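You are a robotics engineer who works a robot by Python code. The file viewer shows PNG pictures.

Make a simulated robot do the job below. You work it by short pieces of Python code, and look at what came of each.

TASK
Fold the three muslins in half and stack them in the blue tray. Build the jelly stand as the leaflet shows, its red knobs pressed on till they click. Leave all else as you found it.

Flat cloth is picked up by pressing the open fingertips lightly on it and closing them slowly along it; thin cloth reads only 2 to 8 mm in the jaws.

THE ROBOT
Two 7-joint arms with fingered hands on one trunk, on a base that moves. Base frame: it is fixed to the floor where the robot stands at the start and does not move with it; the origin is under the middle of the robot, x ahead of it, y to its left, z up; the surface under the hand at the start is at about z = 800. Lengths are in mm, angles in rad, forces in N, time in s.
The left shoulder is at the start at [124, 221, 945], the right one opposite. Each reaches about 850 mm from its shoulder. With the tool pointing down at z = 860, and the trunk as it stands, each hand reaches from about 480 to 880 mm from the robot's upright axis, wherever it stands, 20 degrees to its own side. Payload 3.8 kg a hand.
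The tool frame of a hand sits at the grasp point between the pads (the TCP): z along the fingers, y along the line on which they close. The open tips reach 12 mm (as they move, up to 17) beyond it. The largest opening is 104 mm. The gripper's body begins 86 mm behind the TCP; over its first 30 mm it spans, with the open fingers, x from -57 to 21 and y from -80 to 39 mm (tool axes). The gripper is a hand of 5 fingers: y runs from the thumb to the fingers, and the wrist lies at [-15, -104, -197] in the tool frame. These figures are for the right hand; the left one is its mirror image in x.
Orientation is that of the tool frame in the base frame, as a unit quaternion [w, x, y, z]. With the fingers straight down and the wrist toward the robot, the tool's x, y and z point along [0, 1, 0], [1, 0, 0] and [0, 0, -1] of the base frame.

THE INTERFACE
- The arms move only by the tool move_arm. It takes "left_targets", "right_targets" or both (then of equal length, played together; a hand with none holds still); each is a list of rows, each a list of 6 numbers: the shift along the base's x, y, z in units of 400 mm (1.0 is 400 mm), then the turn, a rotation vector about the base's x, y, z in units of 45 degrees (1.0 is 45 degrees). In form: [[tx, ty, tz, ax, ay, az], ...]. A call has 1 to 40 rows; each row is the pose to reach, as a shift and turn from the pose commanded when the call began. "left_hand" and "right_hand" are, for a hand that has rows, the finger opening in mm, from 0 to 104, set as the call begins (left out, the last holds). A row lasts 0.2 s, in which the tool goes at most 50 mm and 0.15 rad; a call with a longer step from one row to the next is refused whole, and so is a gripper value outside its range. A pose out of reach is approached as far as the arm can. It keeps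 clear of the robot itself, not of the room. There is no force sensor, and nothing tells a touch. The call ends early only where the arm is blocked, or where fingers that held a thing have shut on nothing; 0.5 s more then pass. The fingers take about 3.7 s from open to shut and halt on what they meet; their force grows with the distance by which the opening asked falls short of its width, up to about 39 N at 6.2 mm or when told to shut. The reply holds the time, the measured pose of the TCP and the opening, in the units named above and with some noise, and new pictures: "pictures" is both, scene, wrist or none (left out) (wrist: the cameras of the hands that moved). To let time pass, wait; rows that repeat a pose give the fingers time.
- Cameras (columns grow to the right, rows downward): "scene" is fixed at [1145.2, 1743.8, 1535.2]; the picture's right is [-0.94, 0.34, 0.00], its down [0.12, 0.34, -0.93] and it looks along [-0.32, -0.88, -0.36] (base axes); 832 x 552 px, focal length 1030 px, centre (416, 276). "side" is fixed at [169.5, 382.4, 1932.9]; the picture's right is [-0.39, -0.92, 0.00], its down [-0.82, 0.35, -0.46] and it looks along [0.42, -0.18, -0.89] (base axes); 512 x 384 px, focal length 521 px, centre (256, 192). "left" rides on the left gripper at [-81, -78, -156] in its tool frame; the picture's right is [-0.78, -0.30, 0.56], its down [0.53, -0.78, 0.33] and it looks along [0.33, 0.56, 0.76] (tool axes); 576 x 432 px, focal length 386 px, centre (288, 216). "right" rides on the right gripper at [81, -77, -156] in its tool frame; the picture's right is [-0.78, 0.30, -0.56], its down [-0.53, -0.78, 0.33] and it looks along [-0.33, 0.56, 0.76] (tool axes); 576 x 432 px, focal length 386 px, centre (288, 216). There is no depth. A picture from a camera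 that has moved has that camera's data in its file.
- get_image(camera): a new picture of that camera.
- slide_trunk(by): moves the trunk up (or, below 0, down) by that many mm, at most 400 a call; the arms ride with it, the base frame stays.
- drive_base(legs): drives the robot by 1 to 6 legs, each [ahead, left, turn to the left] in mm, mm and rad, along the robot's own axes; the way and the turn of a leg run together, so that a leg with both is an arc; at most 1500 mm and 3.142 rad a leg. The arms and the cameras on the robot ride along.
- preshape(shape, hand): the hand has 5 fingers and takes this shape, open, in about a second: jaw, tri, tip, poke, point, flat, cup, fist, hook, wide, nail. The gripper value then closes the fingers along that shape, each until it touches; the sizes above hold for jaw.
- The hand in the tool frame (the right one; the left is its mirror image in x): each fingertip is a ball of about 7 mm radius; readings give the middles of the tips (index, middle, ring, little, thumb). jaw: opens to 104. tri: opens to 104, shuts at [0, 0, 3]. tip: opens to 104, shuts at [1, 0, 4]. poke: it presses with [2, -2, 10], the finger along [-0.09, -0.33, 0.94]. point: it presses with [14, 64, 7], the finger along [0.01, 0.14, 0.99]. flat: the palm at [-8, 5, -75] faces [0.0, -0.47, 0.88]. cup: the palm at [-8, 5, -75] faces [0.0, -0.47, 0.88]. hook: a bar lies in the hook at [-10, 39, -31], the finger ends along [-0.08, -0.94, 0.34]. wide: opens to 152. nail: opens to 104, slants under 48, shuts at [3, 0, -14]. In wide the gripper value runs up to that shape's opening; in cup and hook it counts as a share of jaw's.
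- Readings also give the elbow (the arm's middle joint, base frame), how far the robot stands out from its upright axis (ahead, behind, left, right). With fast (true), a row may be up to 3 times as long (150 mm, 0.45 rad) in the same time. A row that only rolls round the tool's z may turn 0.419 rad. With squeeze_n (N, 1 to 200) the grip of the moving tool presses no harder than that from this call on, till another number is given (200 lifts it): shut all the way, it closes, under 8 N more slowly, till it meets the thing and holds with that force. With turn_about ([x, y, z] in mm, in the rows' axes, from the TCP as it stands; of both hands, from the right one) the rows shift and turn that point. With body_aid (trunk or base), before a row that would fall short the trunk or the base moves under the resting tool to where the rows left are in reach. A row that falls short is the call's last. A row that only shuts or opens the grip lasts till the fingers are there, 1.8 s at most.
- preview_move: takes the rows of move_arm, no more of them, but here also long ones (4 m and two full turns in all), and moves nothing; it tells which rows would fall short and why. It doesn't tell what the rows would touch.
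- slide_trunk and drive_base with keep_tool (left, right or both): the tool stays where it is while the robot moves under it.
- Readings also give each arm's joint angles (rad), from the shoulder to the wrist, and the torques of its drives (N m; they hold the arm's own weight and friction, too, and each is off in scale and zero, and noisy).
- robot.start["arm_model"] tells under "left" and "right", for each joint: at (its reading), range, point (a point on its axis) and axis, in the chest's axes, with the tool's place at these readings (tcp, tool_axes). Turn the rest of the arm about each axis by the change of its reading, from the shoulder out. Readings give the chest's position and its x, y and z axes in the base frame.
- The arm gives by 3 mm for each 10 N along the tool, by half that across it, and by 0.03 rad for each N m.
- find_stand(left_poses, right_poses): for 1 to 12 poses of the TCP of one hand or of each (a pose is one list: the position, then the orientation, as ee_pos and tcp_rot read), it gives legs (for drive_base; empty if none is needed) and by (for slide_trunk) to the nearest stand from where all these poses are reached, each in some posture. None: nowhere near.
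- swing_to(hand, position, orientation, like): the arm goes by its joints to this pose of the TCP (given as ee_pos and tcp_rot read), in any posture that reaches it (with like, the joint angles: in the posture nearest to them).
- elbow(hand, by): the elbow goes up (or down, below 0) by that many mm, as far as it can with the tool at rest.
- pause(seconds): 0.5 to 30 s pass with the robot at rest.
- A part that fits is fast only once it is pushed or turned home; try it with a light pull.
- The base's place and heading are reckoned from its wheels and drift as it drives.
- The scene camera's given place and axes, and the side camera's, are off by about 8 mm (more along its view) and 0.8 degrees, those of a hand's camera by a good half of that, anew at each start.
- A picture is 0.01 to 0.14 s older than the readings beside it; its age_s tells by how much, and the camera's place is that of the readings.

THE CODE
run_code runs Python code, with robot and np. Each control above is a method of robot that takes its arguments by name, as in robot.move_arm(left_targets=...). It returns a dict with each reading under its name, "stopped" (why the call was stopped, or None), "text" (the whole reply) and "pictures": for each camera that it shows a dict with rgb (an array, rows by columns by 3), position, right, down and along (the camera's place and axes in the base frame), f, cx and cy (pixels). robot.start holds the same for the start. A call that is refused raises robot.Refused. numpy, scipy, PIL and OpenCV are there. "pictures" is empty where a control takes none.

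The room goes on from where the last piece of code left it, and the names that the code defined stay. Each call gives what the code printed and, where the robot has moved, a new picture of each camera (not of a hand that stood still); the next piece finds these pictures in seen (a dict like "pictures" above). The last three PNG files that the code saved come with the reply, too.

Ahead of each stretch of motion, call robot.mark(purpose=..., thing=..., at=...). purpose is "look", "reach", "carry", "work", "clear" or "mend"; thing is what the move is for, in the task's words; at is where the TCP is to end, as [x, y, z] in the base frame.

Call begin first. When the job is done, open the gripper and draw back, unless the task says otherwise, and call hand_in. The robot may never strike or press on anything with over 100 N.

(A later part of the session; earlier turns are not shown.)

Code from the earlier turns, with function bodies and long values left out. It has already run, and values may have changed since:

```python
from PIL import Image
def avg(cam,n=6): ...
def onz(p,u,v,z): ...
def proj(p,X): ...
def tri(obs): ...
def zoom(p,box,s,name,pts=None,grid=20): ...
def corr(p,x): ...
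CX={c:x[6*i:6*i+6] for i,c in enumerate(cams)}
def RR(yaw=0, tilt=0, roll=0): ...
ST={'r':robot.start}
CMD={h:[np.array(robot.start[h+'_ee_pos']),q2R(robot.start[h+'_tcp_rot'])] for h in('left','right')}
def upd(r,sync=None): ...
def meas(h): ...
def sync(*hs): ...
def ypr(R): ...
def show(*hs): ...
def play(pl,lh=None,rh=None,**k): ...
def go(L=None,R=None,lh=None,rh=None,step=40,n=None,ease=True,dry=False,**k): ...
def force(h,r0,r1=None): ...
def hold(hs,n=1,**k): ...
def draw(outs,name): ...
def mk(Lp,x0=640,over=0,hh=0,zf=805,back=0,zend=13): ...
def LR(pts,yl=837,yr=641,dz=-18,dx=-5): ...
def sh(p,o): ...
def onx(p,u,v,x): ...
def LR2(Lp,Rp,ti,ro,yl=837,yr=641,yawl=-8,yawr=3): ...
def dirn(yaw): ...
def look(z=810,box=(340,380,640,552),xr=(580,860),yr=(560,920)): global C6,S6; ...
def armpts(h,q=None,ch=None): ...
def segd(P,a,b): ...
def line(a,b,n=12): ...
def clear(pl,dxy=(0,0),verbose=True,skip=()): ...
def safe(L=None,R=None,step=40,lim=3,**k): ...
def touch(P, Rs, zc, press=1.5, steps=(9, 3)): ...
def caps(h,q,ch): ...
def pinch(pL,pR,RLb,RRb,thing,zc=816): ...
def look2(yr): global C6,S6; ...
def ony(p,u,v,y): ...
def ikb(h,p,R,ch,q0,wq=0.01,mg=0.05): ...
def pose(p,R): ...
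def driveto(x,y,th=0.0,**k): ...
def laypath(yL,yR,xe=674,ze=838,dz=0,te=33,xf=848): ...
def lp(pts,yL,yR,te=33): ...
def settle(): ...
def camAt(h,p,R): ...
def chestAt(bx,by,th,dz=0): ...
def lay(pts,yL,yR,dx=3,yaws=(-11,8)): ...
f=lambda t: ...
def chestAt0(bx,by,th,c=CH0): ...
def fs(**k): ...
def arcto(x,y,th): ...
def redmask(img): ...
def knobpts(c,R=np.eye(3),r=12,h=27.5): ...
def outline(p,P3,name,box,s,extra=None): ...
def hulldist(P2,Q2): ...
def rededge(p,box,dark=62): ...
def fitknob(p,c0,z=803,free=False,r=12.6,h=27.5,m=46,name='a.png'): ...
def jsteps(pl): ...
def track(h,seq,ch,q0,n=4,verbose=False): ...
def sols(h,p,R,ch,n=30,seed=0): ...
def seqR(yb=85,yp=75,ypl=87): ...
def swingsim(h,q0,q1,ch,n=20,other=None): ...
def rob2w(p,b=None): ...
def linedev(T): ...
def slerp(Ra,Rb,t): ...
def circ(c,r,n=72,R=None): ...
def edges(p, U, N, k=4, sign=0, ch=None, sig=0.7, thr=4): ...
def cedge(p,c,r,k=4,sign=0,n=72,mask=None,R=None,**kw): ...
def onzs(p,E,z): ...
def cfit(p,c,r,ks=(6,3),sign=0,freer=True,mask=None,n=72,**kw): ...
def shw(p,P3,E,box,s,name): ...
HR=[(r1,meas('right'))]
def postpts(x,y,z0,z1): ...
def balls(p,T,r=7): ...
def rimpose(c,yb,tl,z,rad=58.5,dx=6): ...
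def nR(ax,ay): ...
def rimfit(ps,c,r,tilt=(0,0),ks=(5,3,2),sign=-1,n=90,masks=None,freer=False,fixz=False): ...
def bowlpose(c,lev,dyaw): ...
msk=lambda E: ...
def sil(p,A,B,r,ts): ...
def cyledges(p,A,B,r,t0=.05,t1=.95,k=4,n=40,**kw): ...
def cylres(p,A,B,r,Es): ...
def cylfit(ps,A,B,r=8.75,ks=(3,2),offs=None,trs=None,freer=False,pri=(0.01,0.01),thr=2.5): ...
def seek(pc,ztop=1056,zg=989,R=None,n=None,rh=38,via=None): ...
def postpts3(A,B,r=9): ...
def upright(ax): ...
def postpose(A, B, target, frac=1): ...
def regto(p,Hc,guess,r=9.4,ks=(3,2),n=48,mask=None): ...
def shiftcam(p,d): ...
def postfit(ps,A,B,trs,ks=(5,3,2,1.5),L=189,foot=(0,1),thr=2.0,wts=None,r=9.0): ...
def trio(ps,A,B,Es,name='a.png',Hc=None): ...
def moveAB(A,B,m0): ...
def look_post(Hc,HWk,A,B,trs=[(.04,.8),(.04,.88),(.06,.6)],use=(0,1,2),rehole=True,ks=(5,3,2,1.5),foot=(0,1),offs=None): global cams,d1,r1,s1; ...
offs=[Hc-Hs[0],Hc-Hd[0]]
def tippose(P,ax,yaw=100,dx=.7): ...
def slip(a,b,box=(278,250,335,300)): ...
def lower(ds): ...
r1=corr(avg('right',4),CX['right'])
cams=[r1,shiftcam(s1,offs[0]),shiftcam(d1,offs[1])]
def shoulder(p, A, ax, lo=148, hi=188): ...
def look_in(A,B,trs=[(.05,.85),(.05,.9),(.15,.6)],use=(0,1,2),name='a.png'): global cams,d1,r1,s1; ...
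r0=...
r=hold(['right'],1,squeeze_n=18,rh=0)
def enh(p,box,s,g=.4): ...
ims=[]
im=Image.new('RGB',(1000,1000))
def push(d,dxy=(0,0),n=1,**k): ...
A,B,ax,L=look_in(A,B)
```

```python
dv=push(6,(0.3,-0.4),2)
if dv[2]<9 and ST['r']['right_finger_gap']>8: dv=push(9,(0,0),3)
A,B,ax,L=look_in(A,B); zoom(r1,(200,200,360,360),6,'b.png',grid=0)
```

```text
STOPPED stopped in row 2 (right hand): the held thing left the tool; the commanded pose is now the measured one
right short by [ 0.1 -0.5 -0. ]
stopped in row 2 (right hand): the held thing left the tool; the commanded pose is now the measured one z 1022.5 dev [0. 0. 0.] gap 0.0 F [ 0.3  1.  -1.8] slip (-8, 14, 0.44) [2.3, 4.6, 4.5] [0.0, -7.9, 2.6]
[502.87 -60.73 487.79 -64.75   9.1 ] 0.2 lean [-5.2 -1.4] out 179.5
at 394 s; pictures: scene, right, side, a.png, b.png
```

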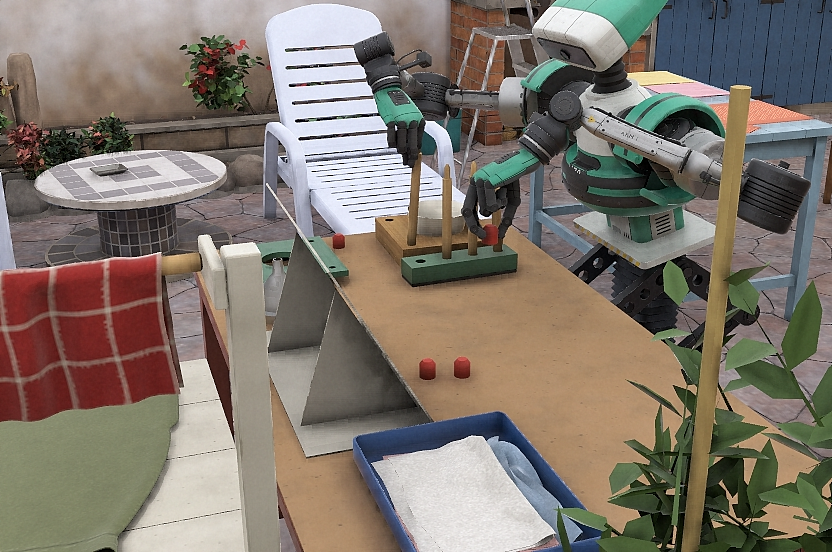

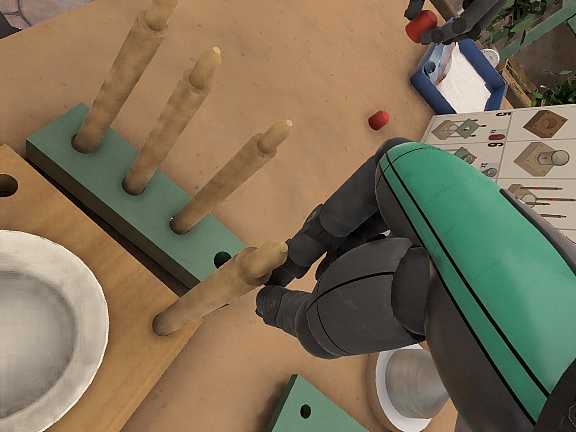

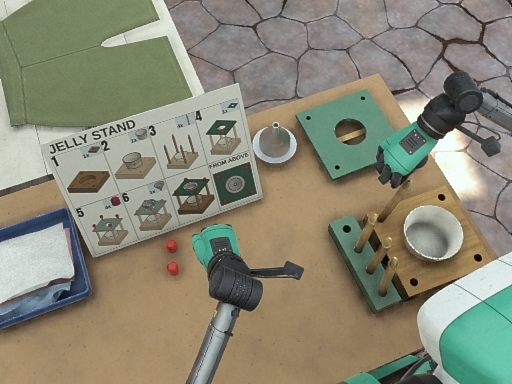

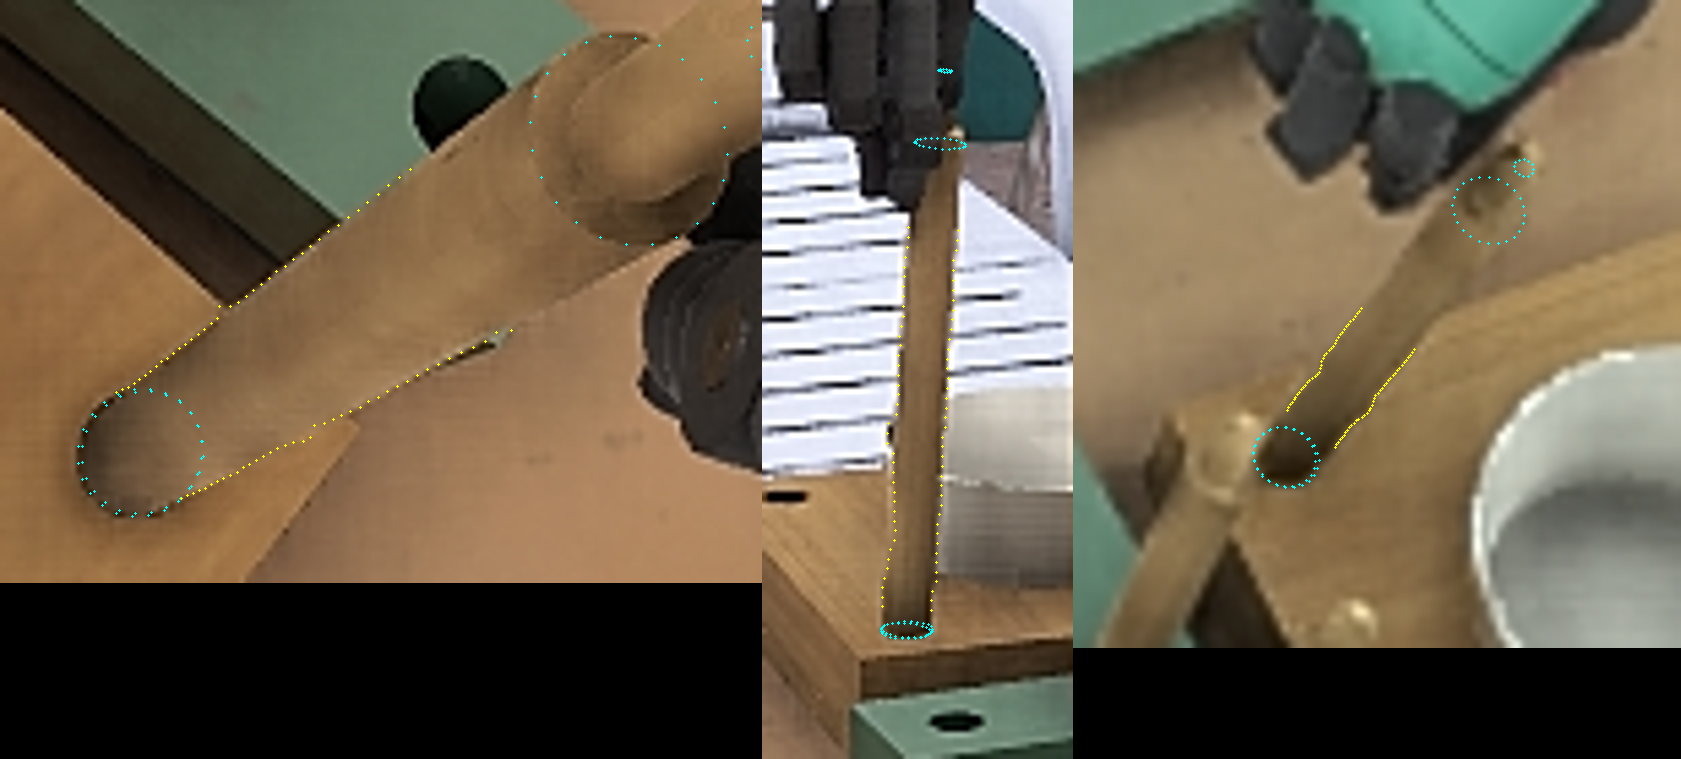

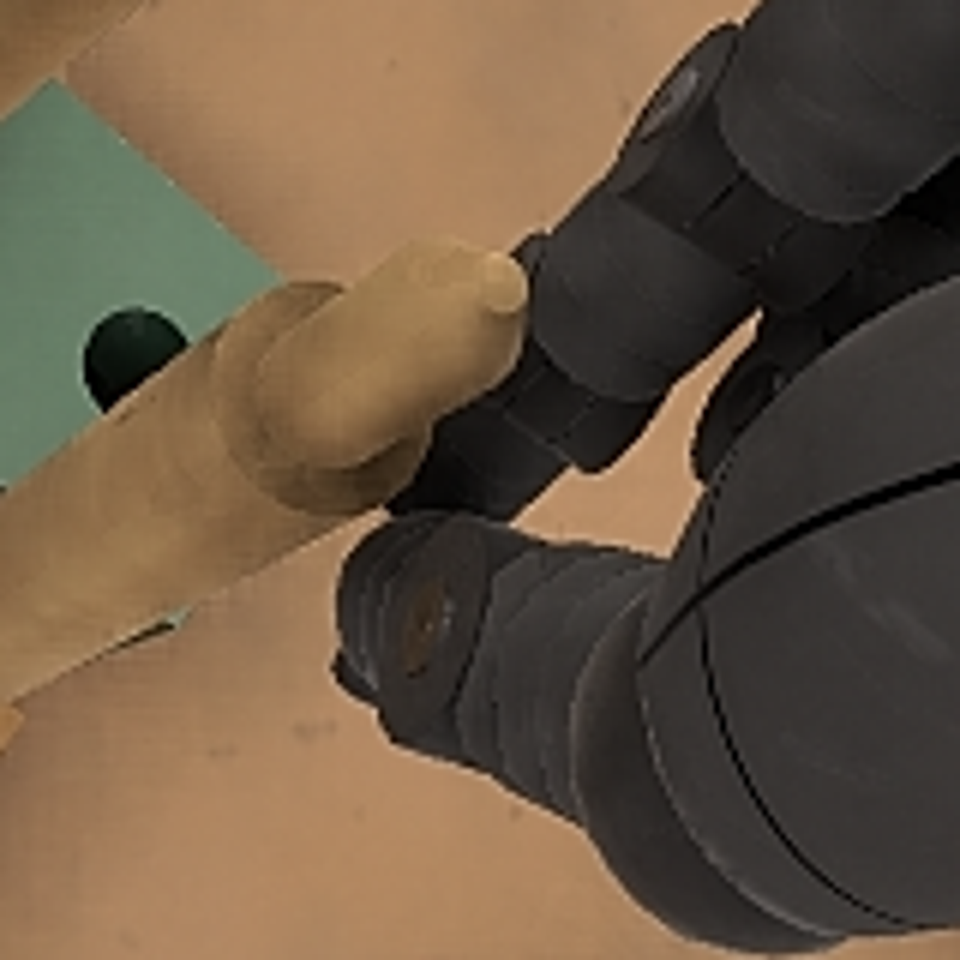

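```python
fP=np.array([-0.09,-0.33,0.94]); fP/=np.linalg.norm(fP); tipP=np.array([2,-2,10.])
def Rpoke(yaw,frac=1):
    R=RR(yaw); return slerp(np.eye(3),upright(-(R@fP)),frac)@R
def pokepose(P,R): return (np.array(P,float)-R@tipP,R)
Tip=A+(L+26)*ax; Rq=Rpoke(100); print(Tip,ypr(Rq))
robot.mark(purpose='mend',thing='first post of the jelly stand',at=list(pokepose(Tip,Rq)[0]))
p0,Rc=CMD['right']
Rr=[(p0+[2,1,35],Rc),pokepose(Tip+[4,0,22],Rq)]
if safe(R=Rr,step=35):
    r=go(R=Rr,step=35,rh=12); print(r['stopped'])
    r=upd(robot.preshape(shape='poke',hand='right')); print(r['right_fingertips'],r['right_finger_gap']); show('right')
    A,B,ax,L=look_in(A,B); p0,R=meas('right'); T=np.array(r['right_fingertips'])@R.T+p0; Tip=A+(L+26)*ax; print(T[0],Tip)
    ims=[shw(c_,balls(c_,T[:1])+postpts3(A,A+L*ax)[1:],None,(*(proj(c_,Tip+[0,0,10])-w),*(proj(c_,Tip+[0,0,10])+w)),260/w,None) for c_,w in zip(cams,(65,26,20))]
    im=Image.new('RGB',(1580,530)); [im.paste(a,(525*i,0)) for i,a in enumerate(ims)]; im.save('b.png')
```

```text
[ 484.11567287  -65.72949569 1055.08135364] [99.1 19.3  5.5]
clear {} ikerr {'right': np.float64(0.0)} {'right': array([ 1.65,  0.82, -0.88,  1.66,  2.3 , -1.52, -0.69])}
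None
[[0.0, 13.0, 6.0], [-9.3, -3.7, -44.6], [-25.6, -7.1, -51.0], [-38.7, -8.7, -57.0], [36.9, 38.3, -30.8]] 0.0
right [ 490.9  -67.  1087.1] ypr [99.2 19.1  5.4] gap 0.0 dev [-0.3 -0.4  0.1] q [1.656, 0.817, -0.885, 1.656, 2.304, -1.522, -0.691] tq [13.16, 1.44, 7.03, 0.42, 0.72, 0.76, -0.23] elbow [336.1, -395.8, 1058.9]
base [39.7, 20.1, 0.001] chest [78.2, 21.5, 1081.1] t 398.0
[502.43 -59.6  487.12 -66.89   9.1 ] 0.26 lean [-5.3 -2.5] out 186.0
[ 488.05617274  -53.03755962 1085.69896283] [ 482.80318035  -68.94549414 1061.38254951]
at 398 s; pictures: scene, right, side, a.png, b.png
```

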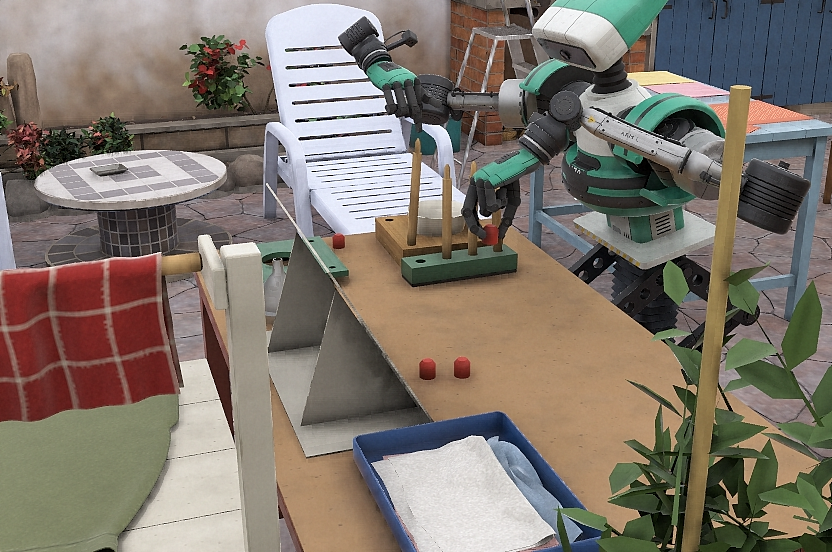

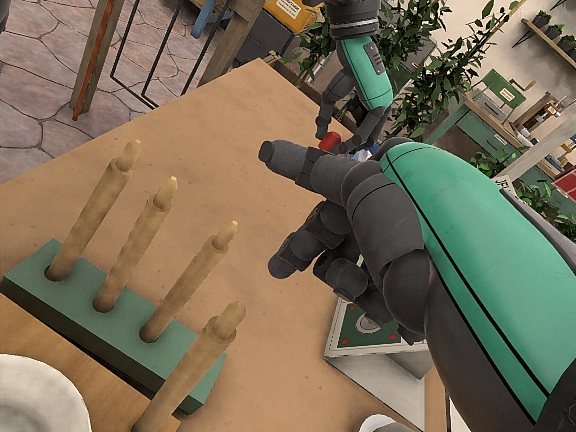

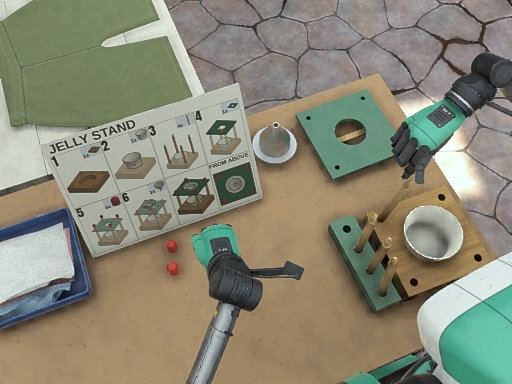

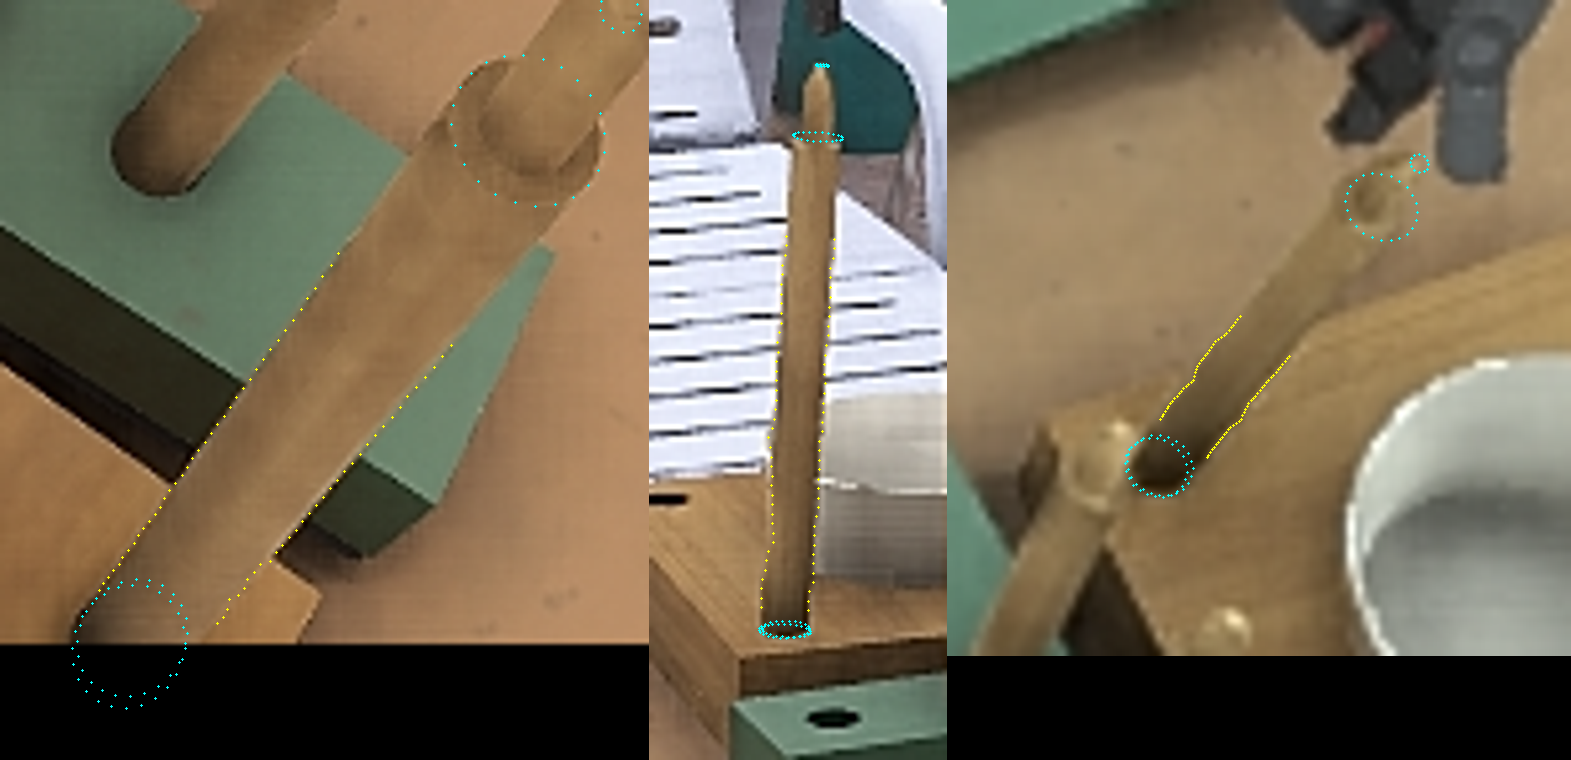

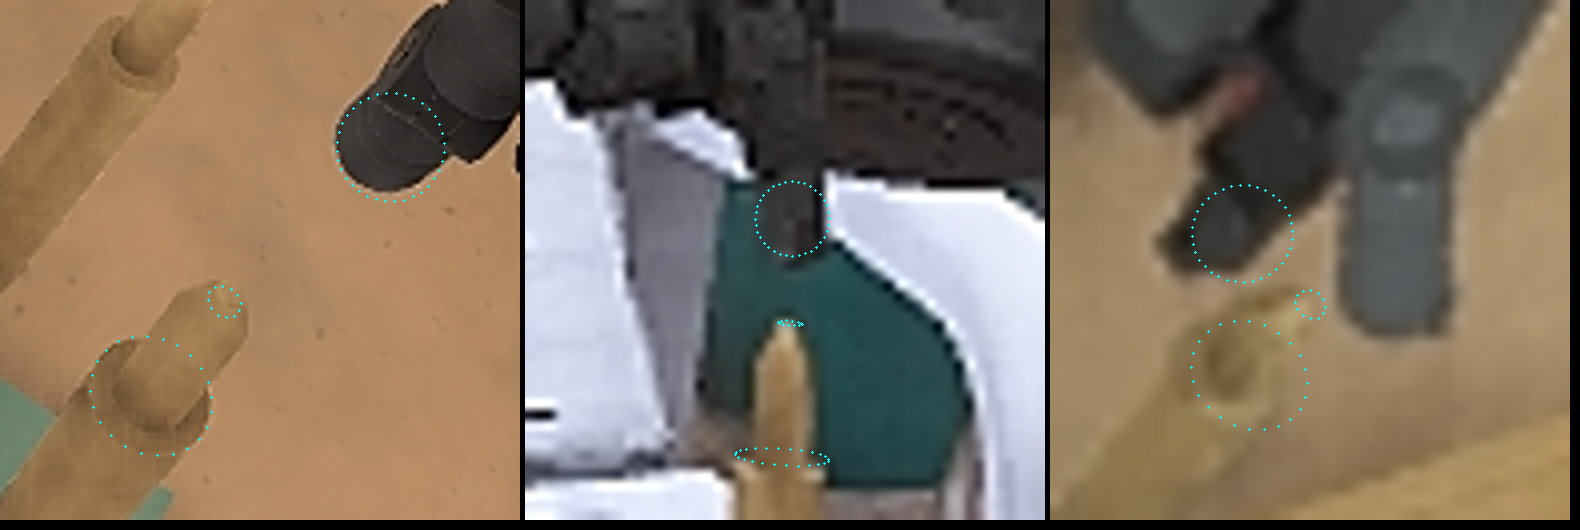

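```python
r=upd(robot.pause(seconds=0.5)); print(r['right_fingertips'],r['right_finger_gap'])
r1=corr(avg('right',4),CX['right']); s1=corr(avg('scene',6),CX['scene']); d1=corr(avg('side',6),CX['side']); cams=[r1,shiftcam(s1,offs[0]),shiftcam(d1,offs[1])]
zoom(r1,(200,230,320,350),7,'a.png',grid=10); zoom(s1,(400,110,440,160),16,'b.png',grid=10); zoom(d1,(390,155,430,200),18,'c.png',grid=10)
```

```text
[[1.2, 8.6, 5.5], [-8.8, -3.4, -47.6], [-24.6, -6.4, -54.4], [-37.0, -8.5, -62.6], [12.5, 2.0, -41.2]] 0.0
at 398 s; pictures: scene, side, a.png, b.png, c.png
```

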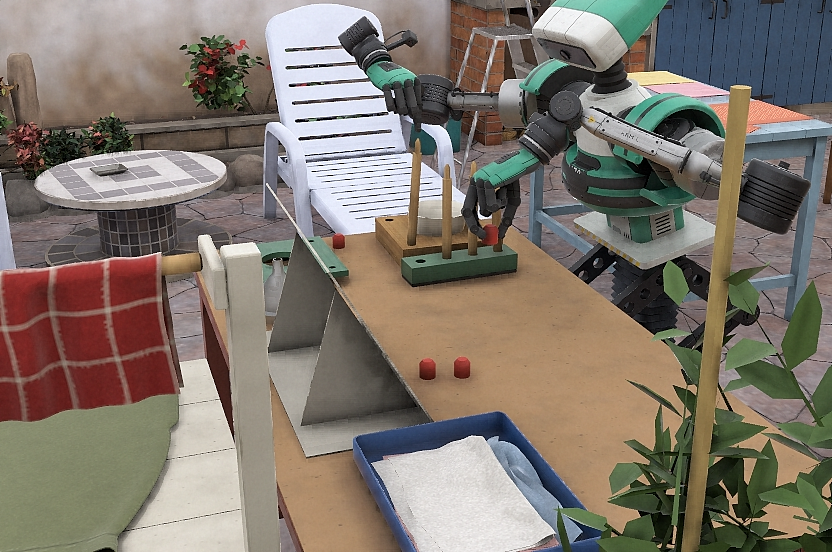

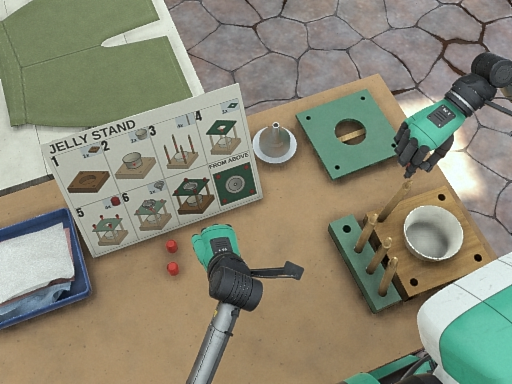

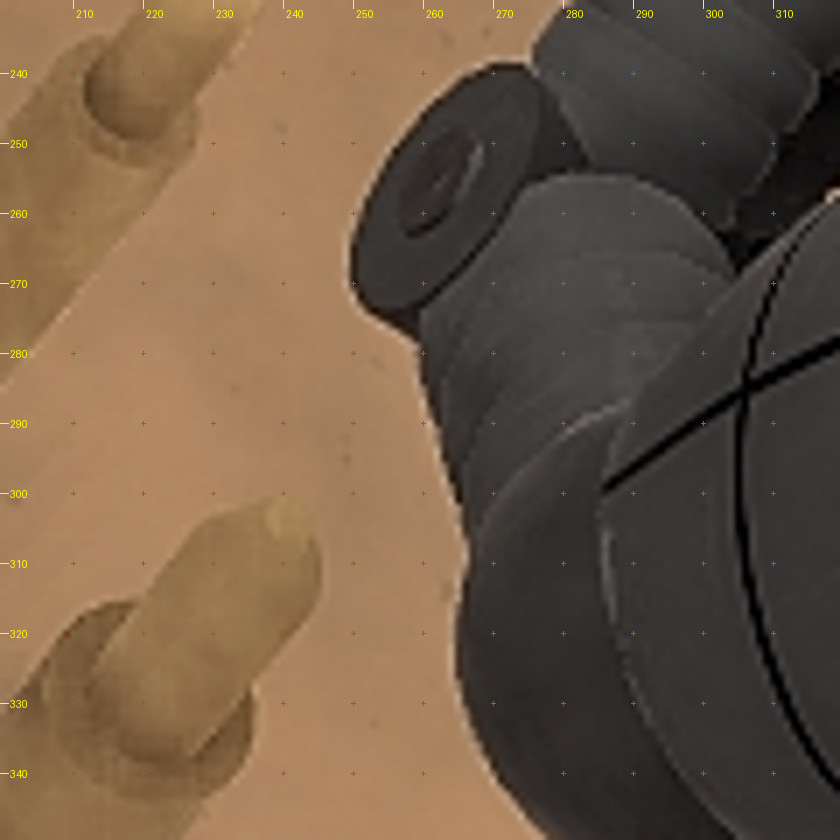

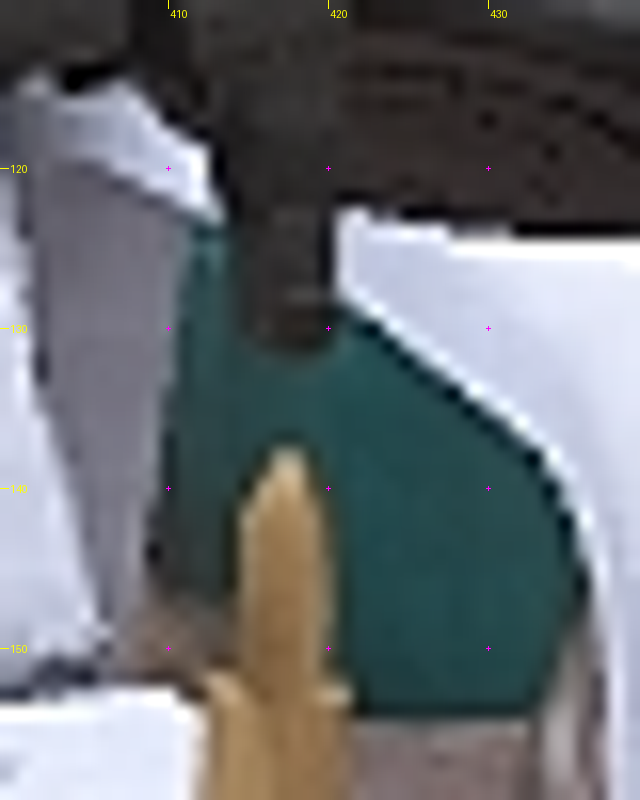

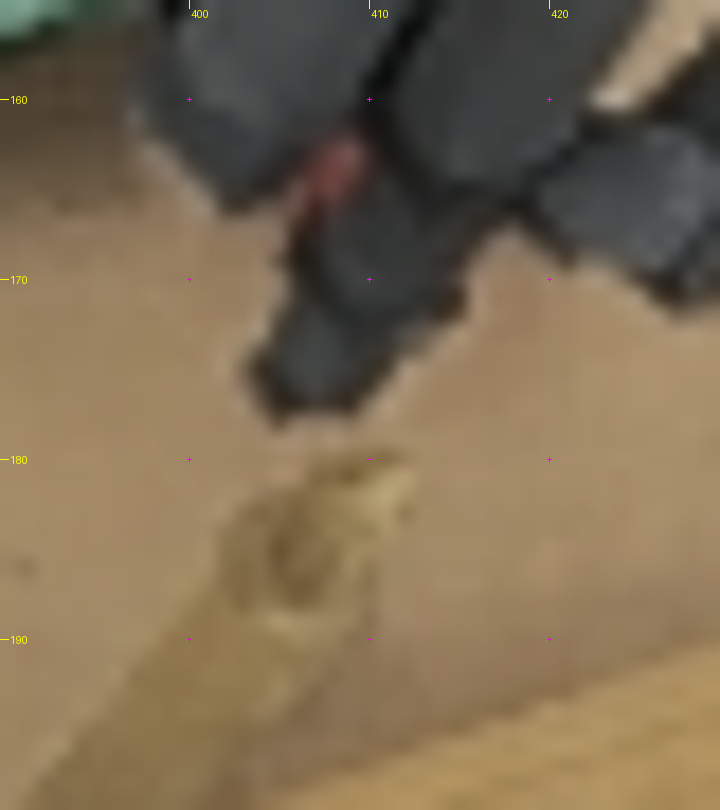

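```python
t_all=tri([(cams[0],241,303.5),(cams[1],417.5,138.0),(cams[2],411.3,180.8)]); t_fix=tri([(cams[1],417.5,138.0),(cams[2],411.3,180.8)]); print(t_all,t_fix)
p0,R=meas('right'); T=np.array(r['right_fingertips'])@R.T+p0
b_fix=tri([(cams[1],417.5,128.6),(cams[2],407.0,174.6)]); print('ball',T[0].round(1),b_fix)
```

```text
(array([ 483.80899132,  -67.12357067, 1061.37494927]), [array([1.5, 1. ]), array([0.4, 0.1]), array([0.2, 0.1])]) (array([ 484.33888205,  -67.11334243, 1061.41018277]), [array([0.2, 0.1]), array([ 0. , -0.2])])
ball [ 487.6  -57.4 1084.8] (array([ 489.93045314,  -54.02624726, 1083.73591018]), [array([-0.4, -0.2]), array([-0. ,  0.4])])
at 398 s; pictures: none, as the robot has not moved
```

```python
for z in (1058,1060,1062.5,1065): print(z,onz(r1,241,303.5,z).round(1))
print(proj(r1,np.array([[482.0,-70.5,1062.5]])))
# rack post p2 tip as a cross-check
zoom(r1,(200,200,260,260),10,'a.png',grid=10)
print(tri([(cams[1],446.6,163.9),(cams[2],375.2,214.3)]))
zoom(d1,(360,200,400,240),18,'c.png',grid=10)
```

```text
1058 [ 483.6  -64.2 1058. ]
1060 [ 483.1  -65.9 1060. ]
1062.5 [ 482.6  -68.1 1062.5]
1065 [ 482.   -70.3 1065. ]
[[238.48987905 306.16325385]]
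(array([ 459.00847403,   18.90136242, 1029.87163008]), [array([-0.2, -0.1]), array([-0. ,  0.2])])
at 398 s; pictures: a.png, c.png
```

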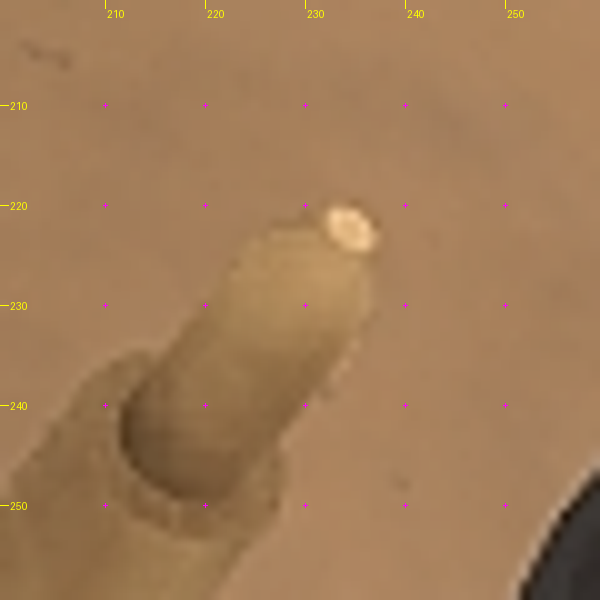

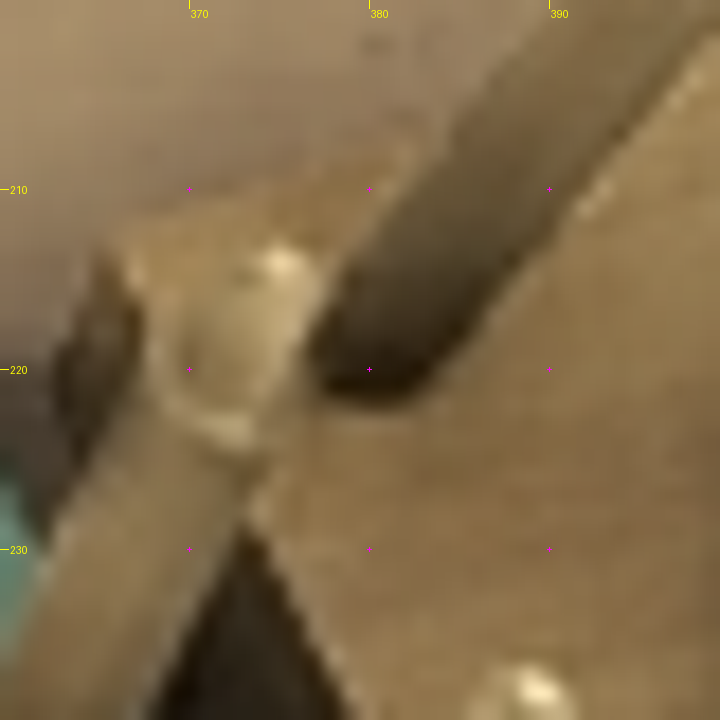

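```python
Tip=np.array([482.5,-68.8,1062.])
robot.mark(purpose='mend',thing='first post of the jelly stand',at=list(Tip+[0,0,10]))
bl=np.array([2.4,1.0,3.8])
r=go(R=[(Tip+[0,0,7+5]-Rq@bl,Rq)],n=4); print(r['stopped'],r['right_fingertips'])
def lookfinger(Tip,name='b.png'):
    global r1,s1,d1,cams
    r1=corr(avg('right',2),CX['right']); s1=corr(avg('scene',6),CX['scene']); d1=corr(avg('side',6),CX['side']); cams=[r1,shiftcam(s1,offs[0]),shiftcam(d1,offs[1])]
    p0,R=meas('right'); T=np.array(ST['r']['right_fingertips'])@R.T+p0; print('ball',T[0].round(1))
    ims=[shw(c_,balls(c_,T[:1])+[circ(Tip,1.8,8)],None,(*(proj(c_,Tip+[0,0,5])-w),*(proj(c_,Tip+[0,0,5])+w)),260/w,None) for c_,w in zip(cams,(65,20,16))]
    im=Image.new('RGB',(1580,530)); [im.paste(a,(525*i,0)) for i,a in enumerate(ims)]; im.save(name); return T[0]
bc_=lookfinger(Tip)
```

```text
None [[3.3, 0.0, 3.7], [-8.8, -3.4, -47.6], [-24.6, -6.4, -54.4], [-37.0, -8.5, -62.6], [5.9, -2.8, -41.0]]
ball [ 481.6  -70.1 1074.1]
at 400 s; pictures: scene, right, side, b.png
```

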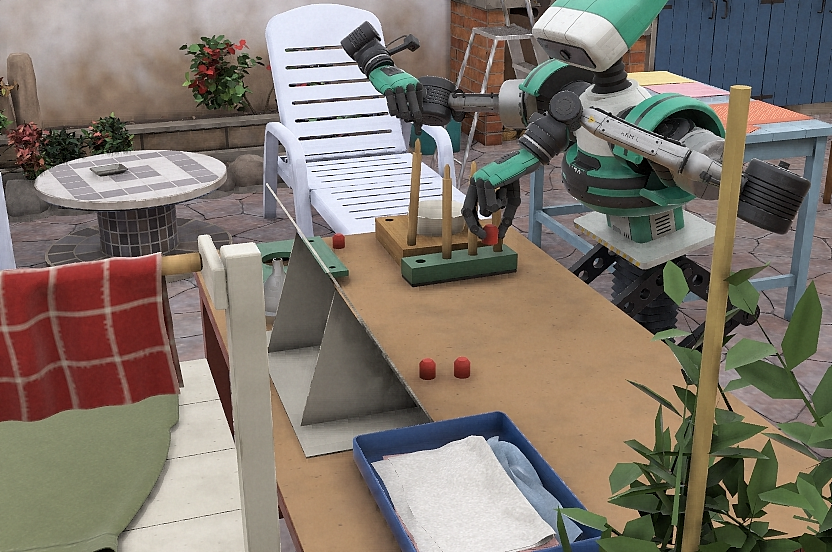

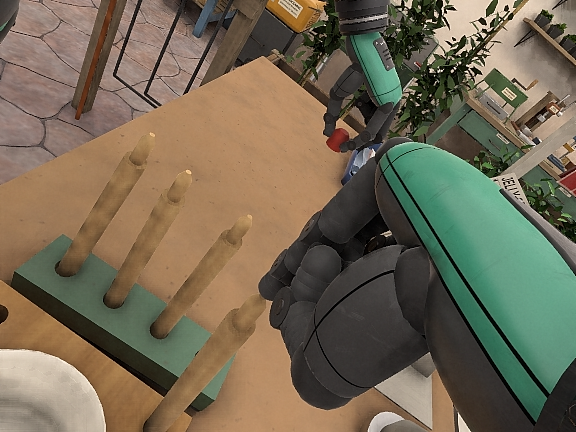

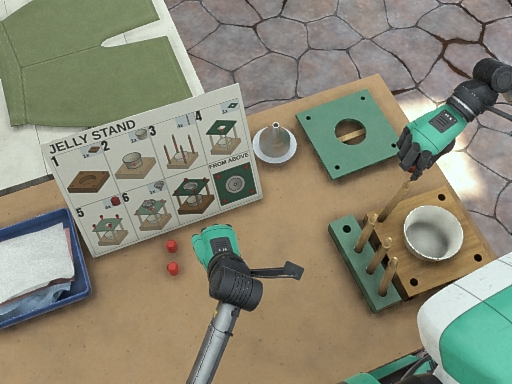

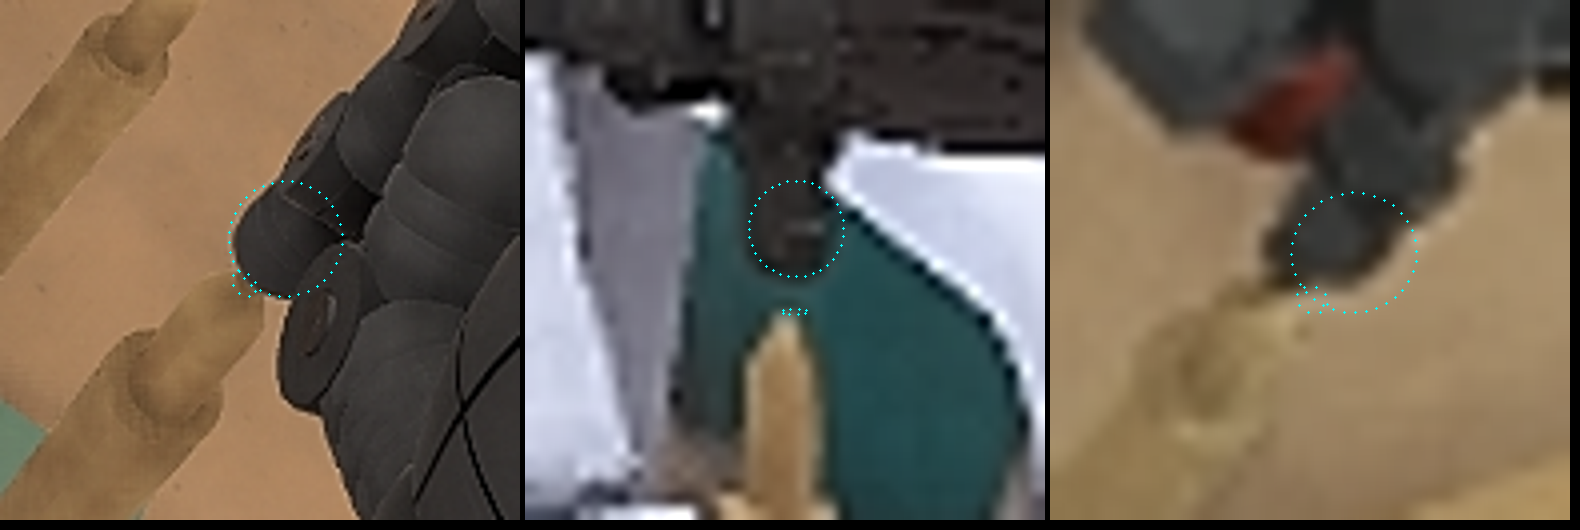

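```python
r0=ST['r']
robot.mark(purpose='work',thing='first post of the jelly stand',at=[503,-61,1040])
dv=push(8,(0.7,0.8),3)
bc_=lookfinger(Tip)
```

```text
None z 1070.3 dev [-0.9 -0.6  1.3] gap 0.0 F [ 0.4 -0.1  3.4] slip (1, -4, 0.97) [2.4, -0.1, 2.4] [5.9, -2.8, -41.0]
ball [ 482.7  -70.1 1068.2]
at 401 s; pictures: scene, right, side, b.png
```

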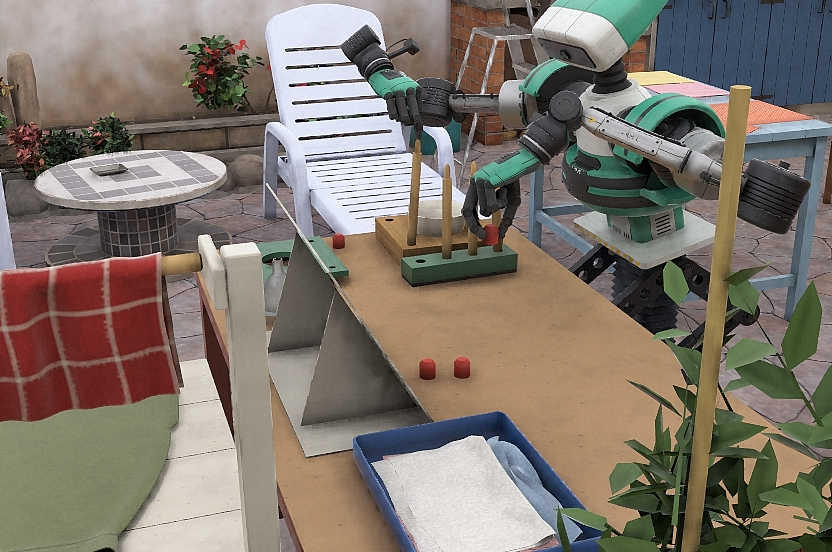

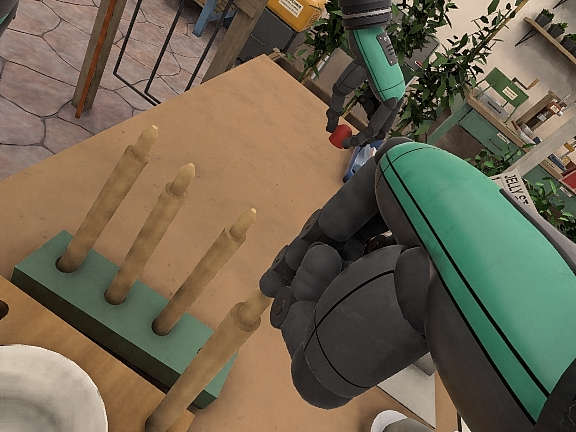

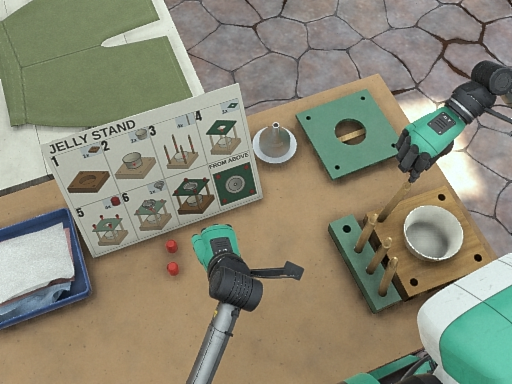

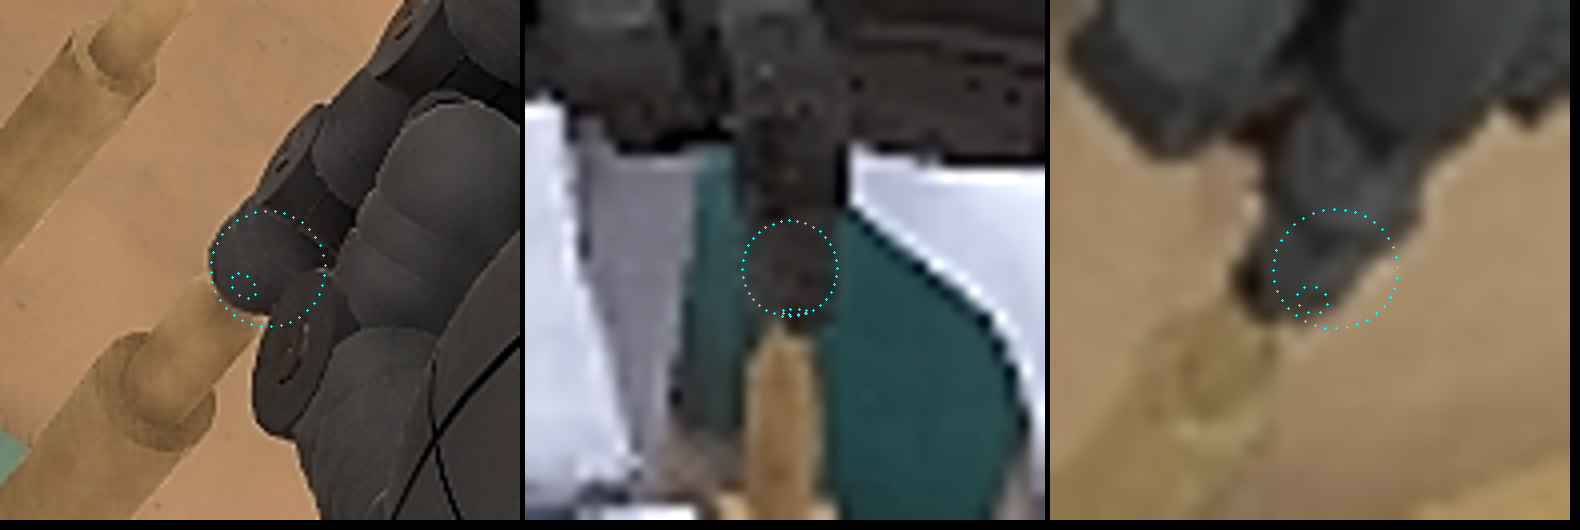

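```python
dv=push(0,(18.5,6.3),4)
def lean(A,B,use=(1,2,0)):
    global r1,s1,d1,cams
    r1=corr(avg('right',3),CX['right']); s1=corr(avg('scene',5),CX['scene']); d1=corr(avg('side',5),CX['side']); cams=[r1,shiftcam(s1,offs[0]),shiftcam(d1,offs[1])]
    trs=[(.15,.95),(.05,.95),(.15,.6)]; ps=[cams[i] for i in use]
    xx,res,Es=cylfit(ps,A,B,r=9.1,ks=(5,4,3,2),trs=[trs[i] for i in use],pri=(1,.01))
    A=np.r_[xx[:2],A[2]];B=np.r_[xx[2:4],B[2]]; ax=(B-A)/np.linalg.norm(B-A); print(xx,res,'lean',np.degrees(ax[:2]).round(1)); return A,B,ax
A=np.array([502.8,-60.8,850.5]); A,B,ax=lean(A,A+[0,0,150])
if np.abs(ax[:2]).max()<.02 and dv[2]>.8:
    dv=push(7,(0,0),3); A,B,ax=lean(A,B)
bc_=lookfinger(np.array([501.5,-63,1062.]))
```

```text
None z 1071.0 dev [-0.6 -0.4  2. ] gap 0.0 F [ 0.3 -0.6  3.4] slip (0, 0, 0.95) [2.1, 1.8, 3.5] [5.9, -2.8, -41.0]
[502.86 -60.75 502.38 -58.29   9.1 ] 0.2 lean [-0.2  0.9]
None z 1069.0 dev [-1.3  0.5  7. ] gap 0.0 F [ 0.8  0.2 12.5] slip (0, 2, 0.95) [3.3, -1.6, 1.3] [5.9, -2.8, -41.0]
[502.74 -60.26 502.07 -60.15   9.1 ] 0.15 lean [-0.3  0. ]
ball [ 500.3  -64.6 1067.5]
at 404 s; pictures: scene, right, side, b.png
```

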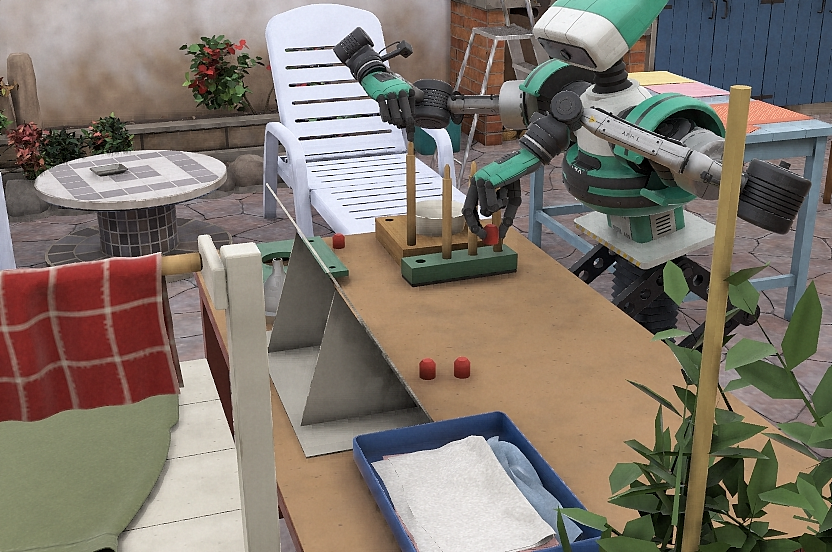

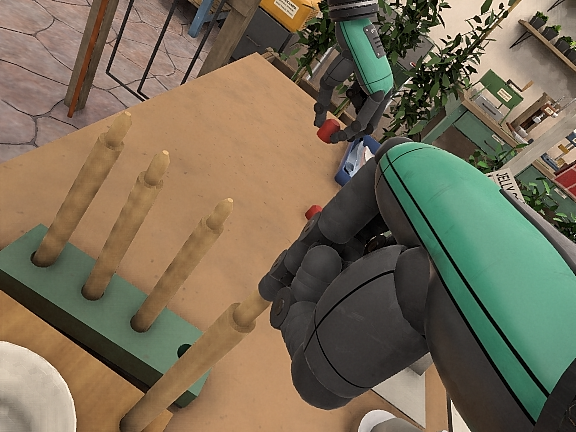

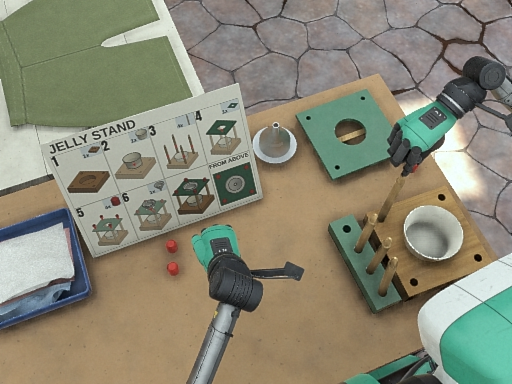

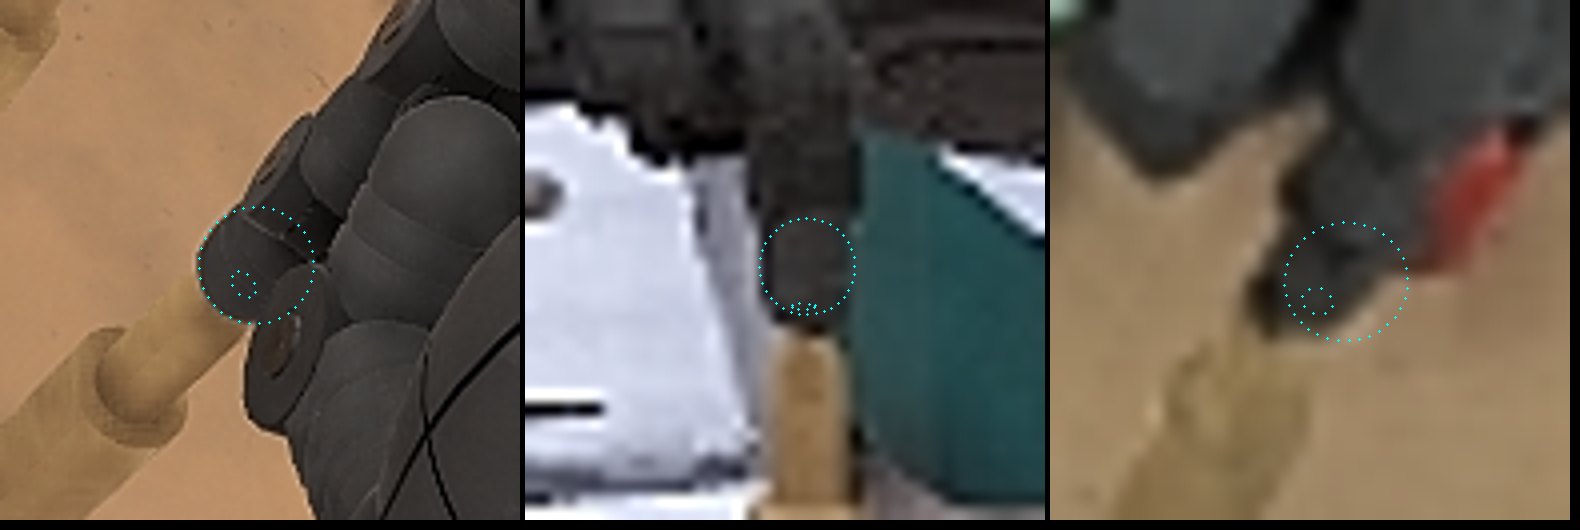

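```python
for i in range(3):
    z0=meas('right')[0][2]
    dv=push(5,(0.3,-0.3),2); 
    if ST['r']['stopped'] or z0-meas('right')[0][2]>3.5: break
A,B,ax=lean(A,B)
bc_=lookfinger(np.array([501.5,-63,1062.]))
```

```text
None z 1064.3 dev [-1.4  0.5  7.3] gap 0.0 F [ 0.7  0.4 14.1] slip (2, -6, 0.97) [2.2, 0.6, 3.3] [5.9, -2.8, -41.0]
[502.74 -60.46 501.82 -57.19   9.1 ] 0.16 lean [-0.4  1.2]
ball [ 501.   -62.  1061.6]
at 405 s; pictures: scene, right, side, b.png
```

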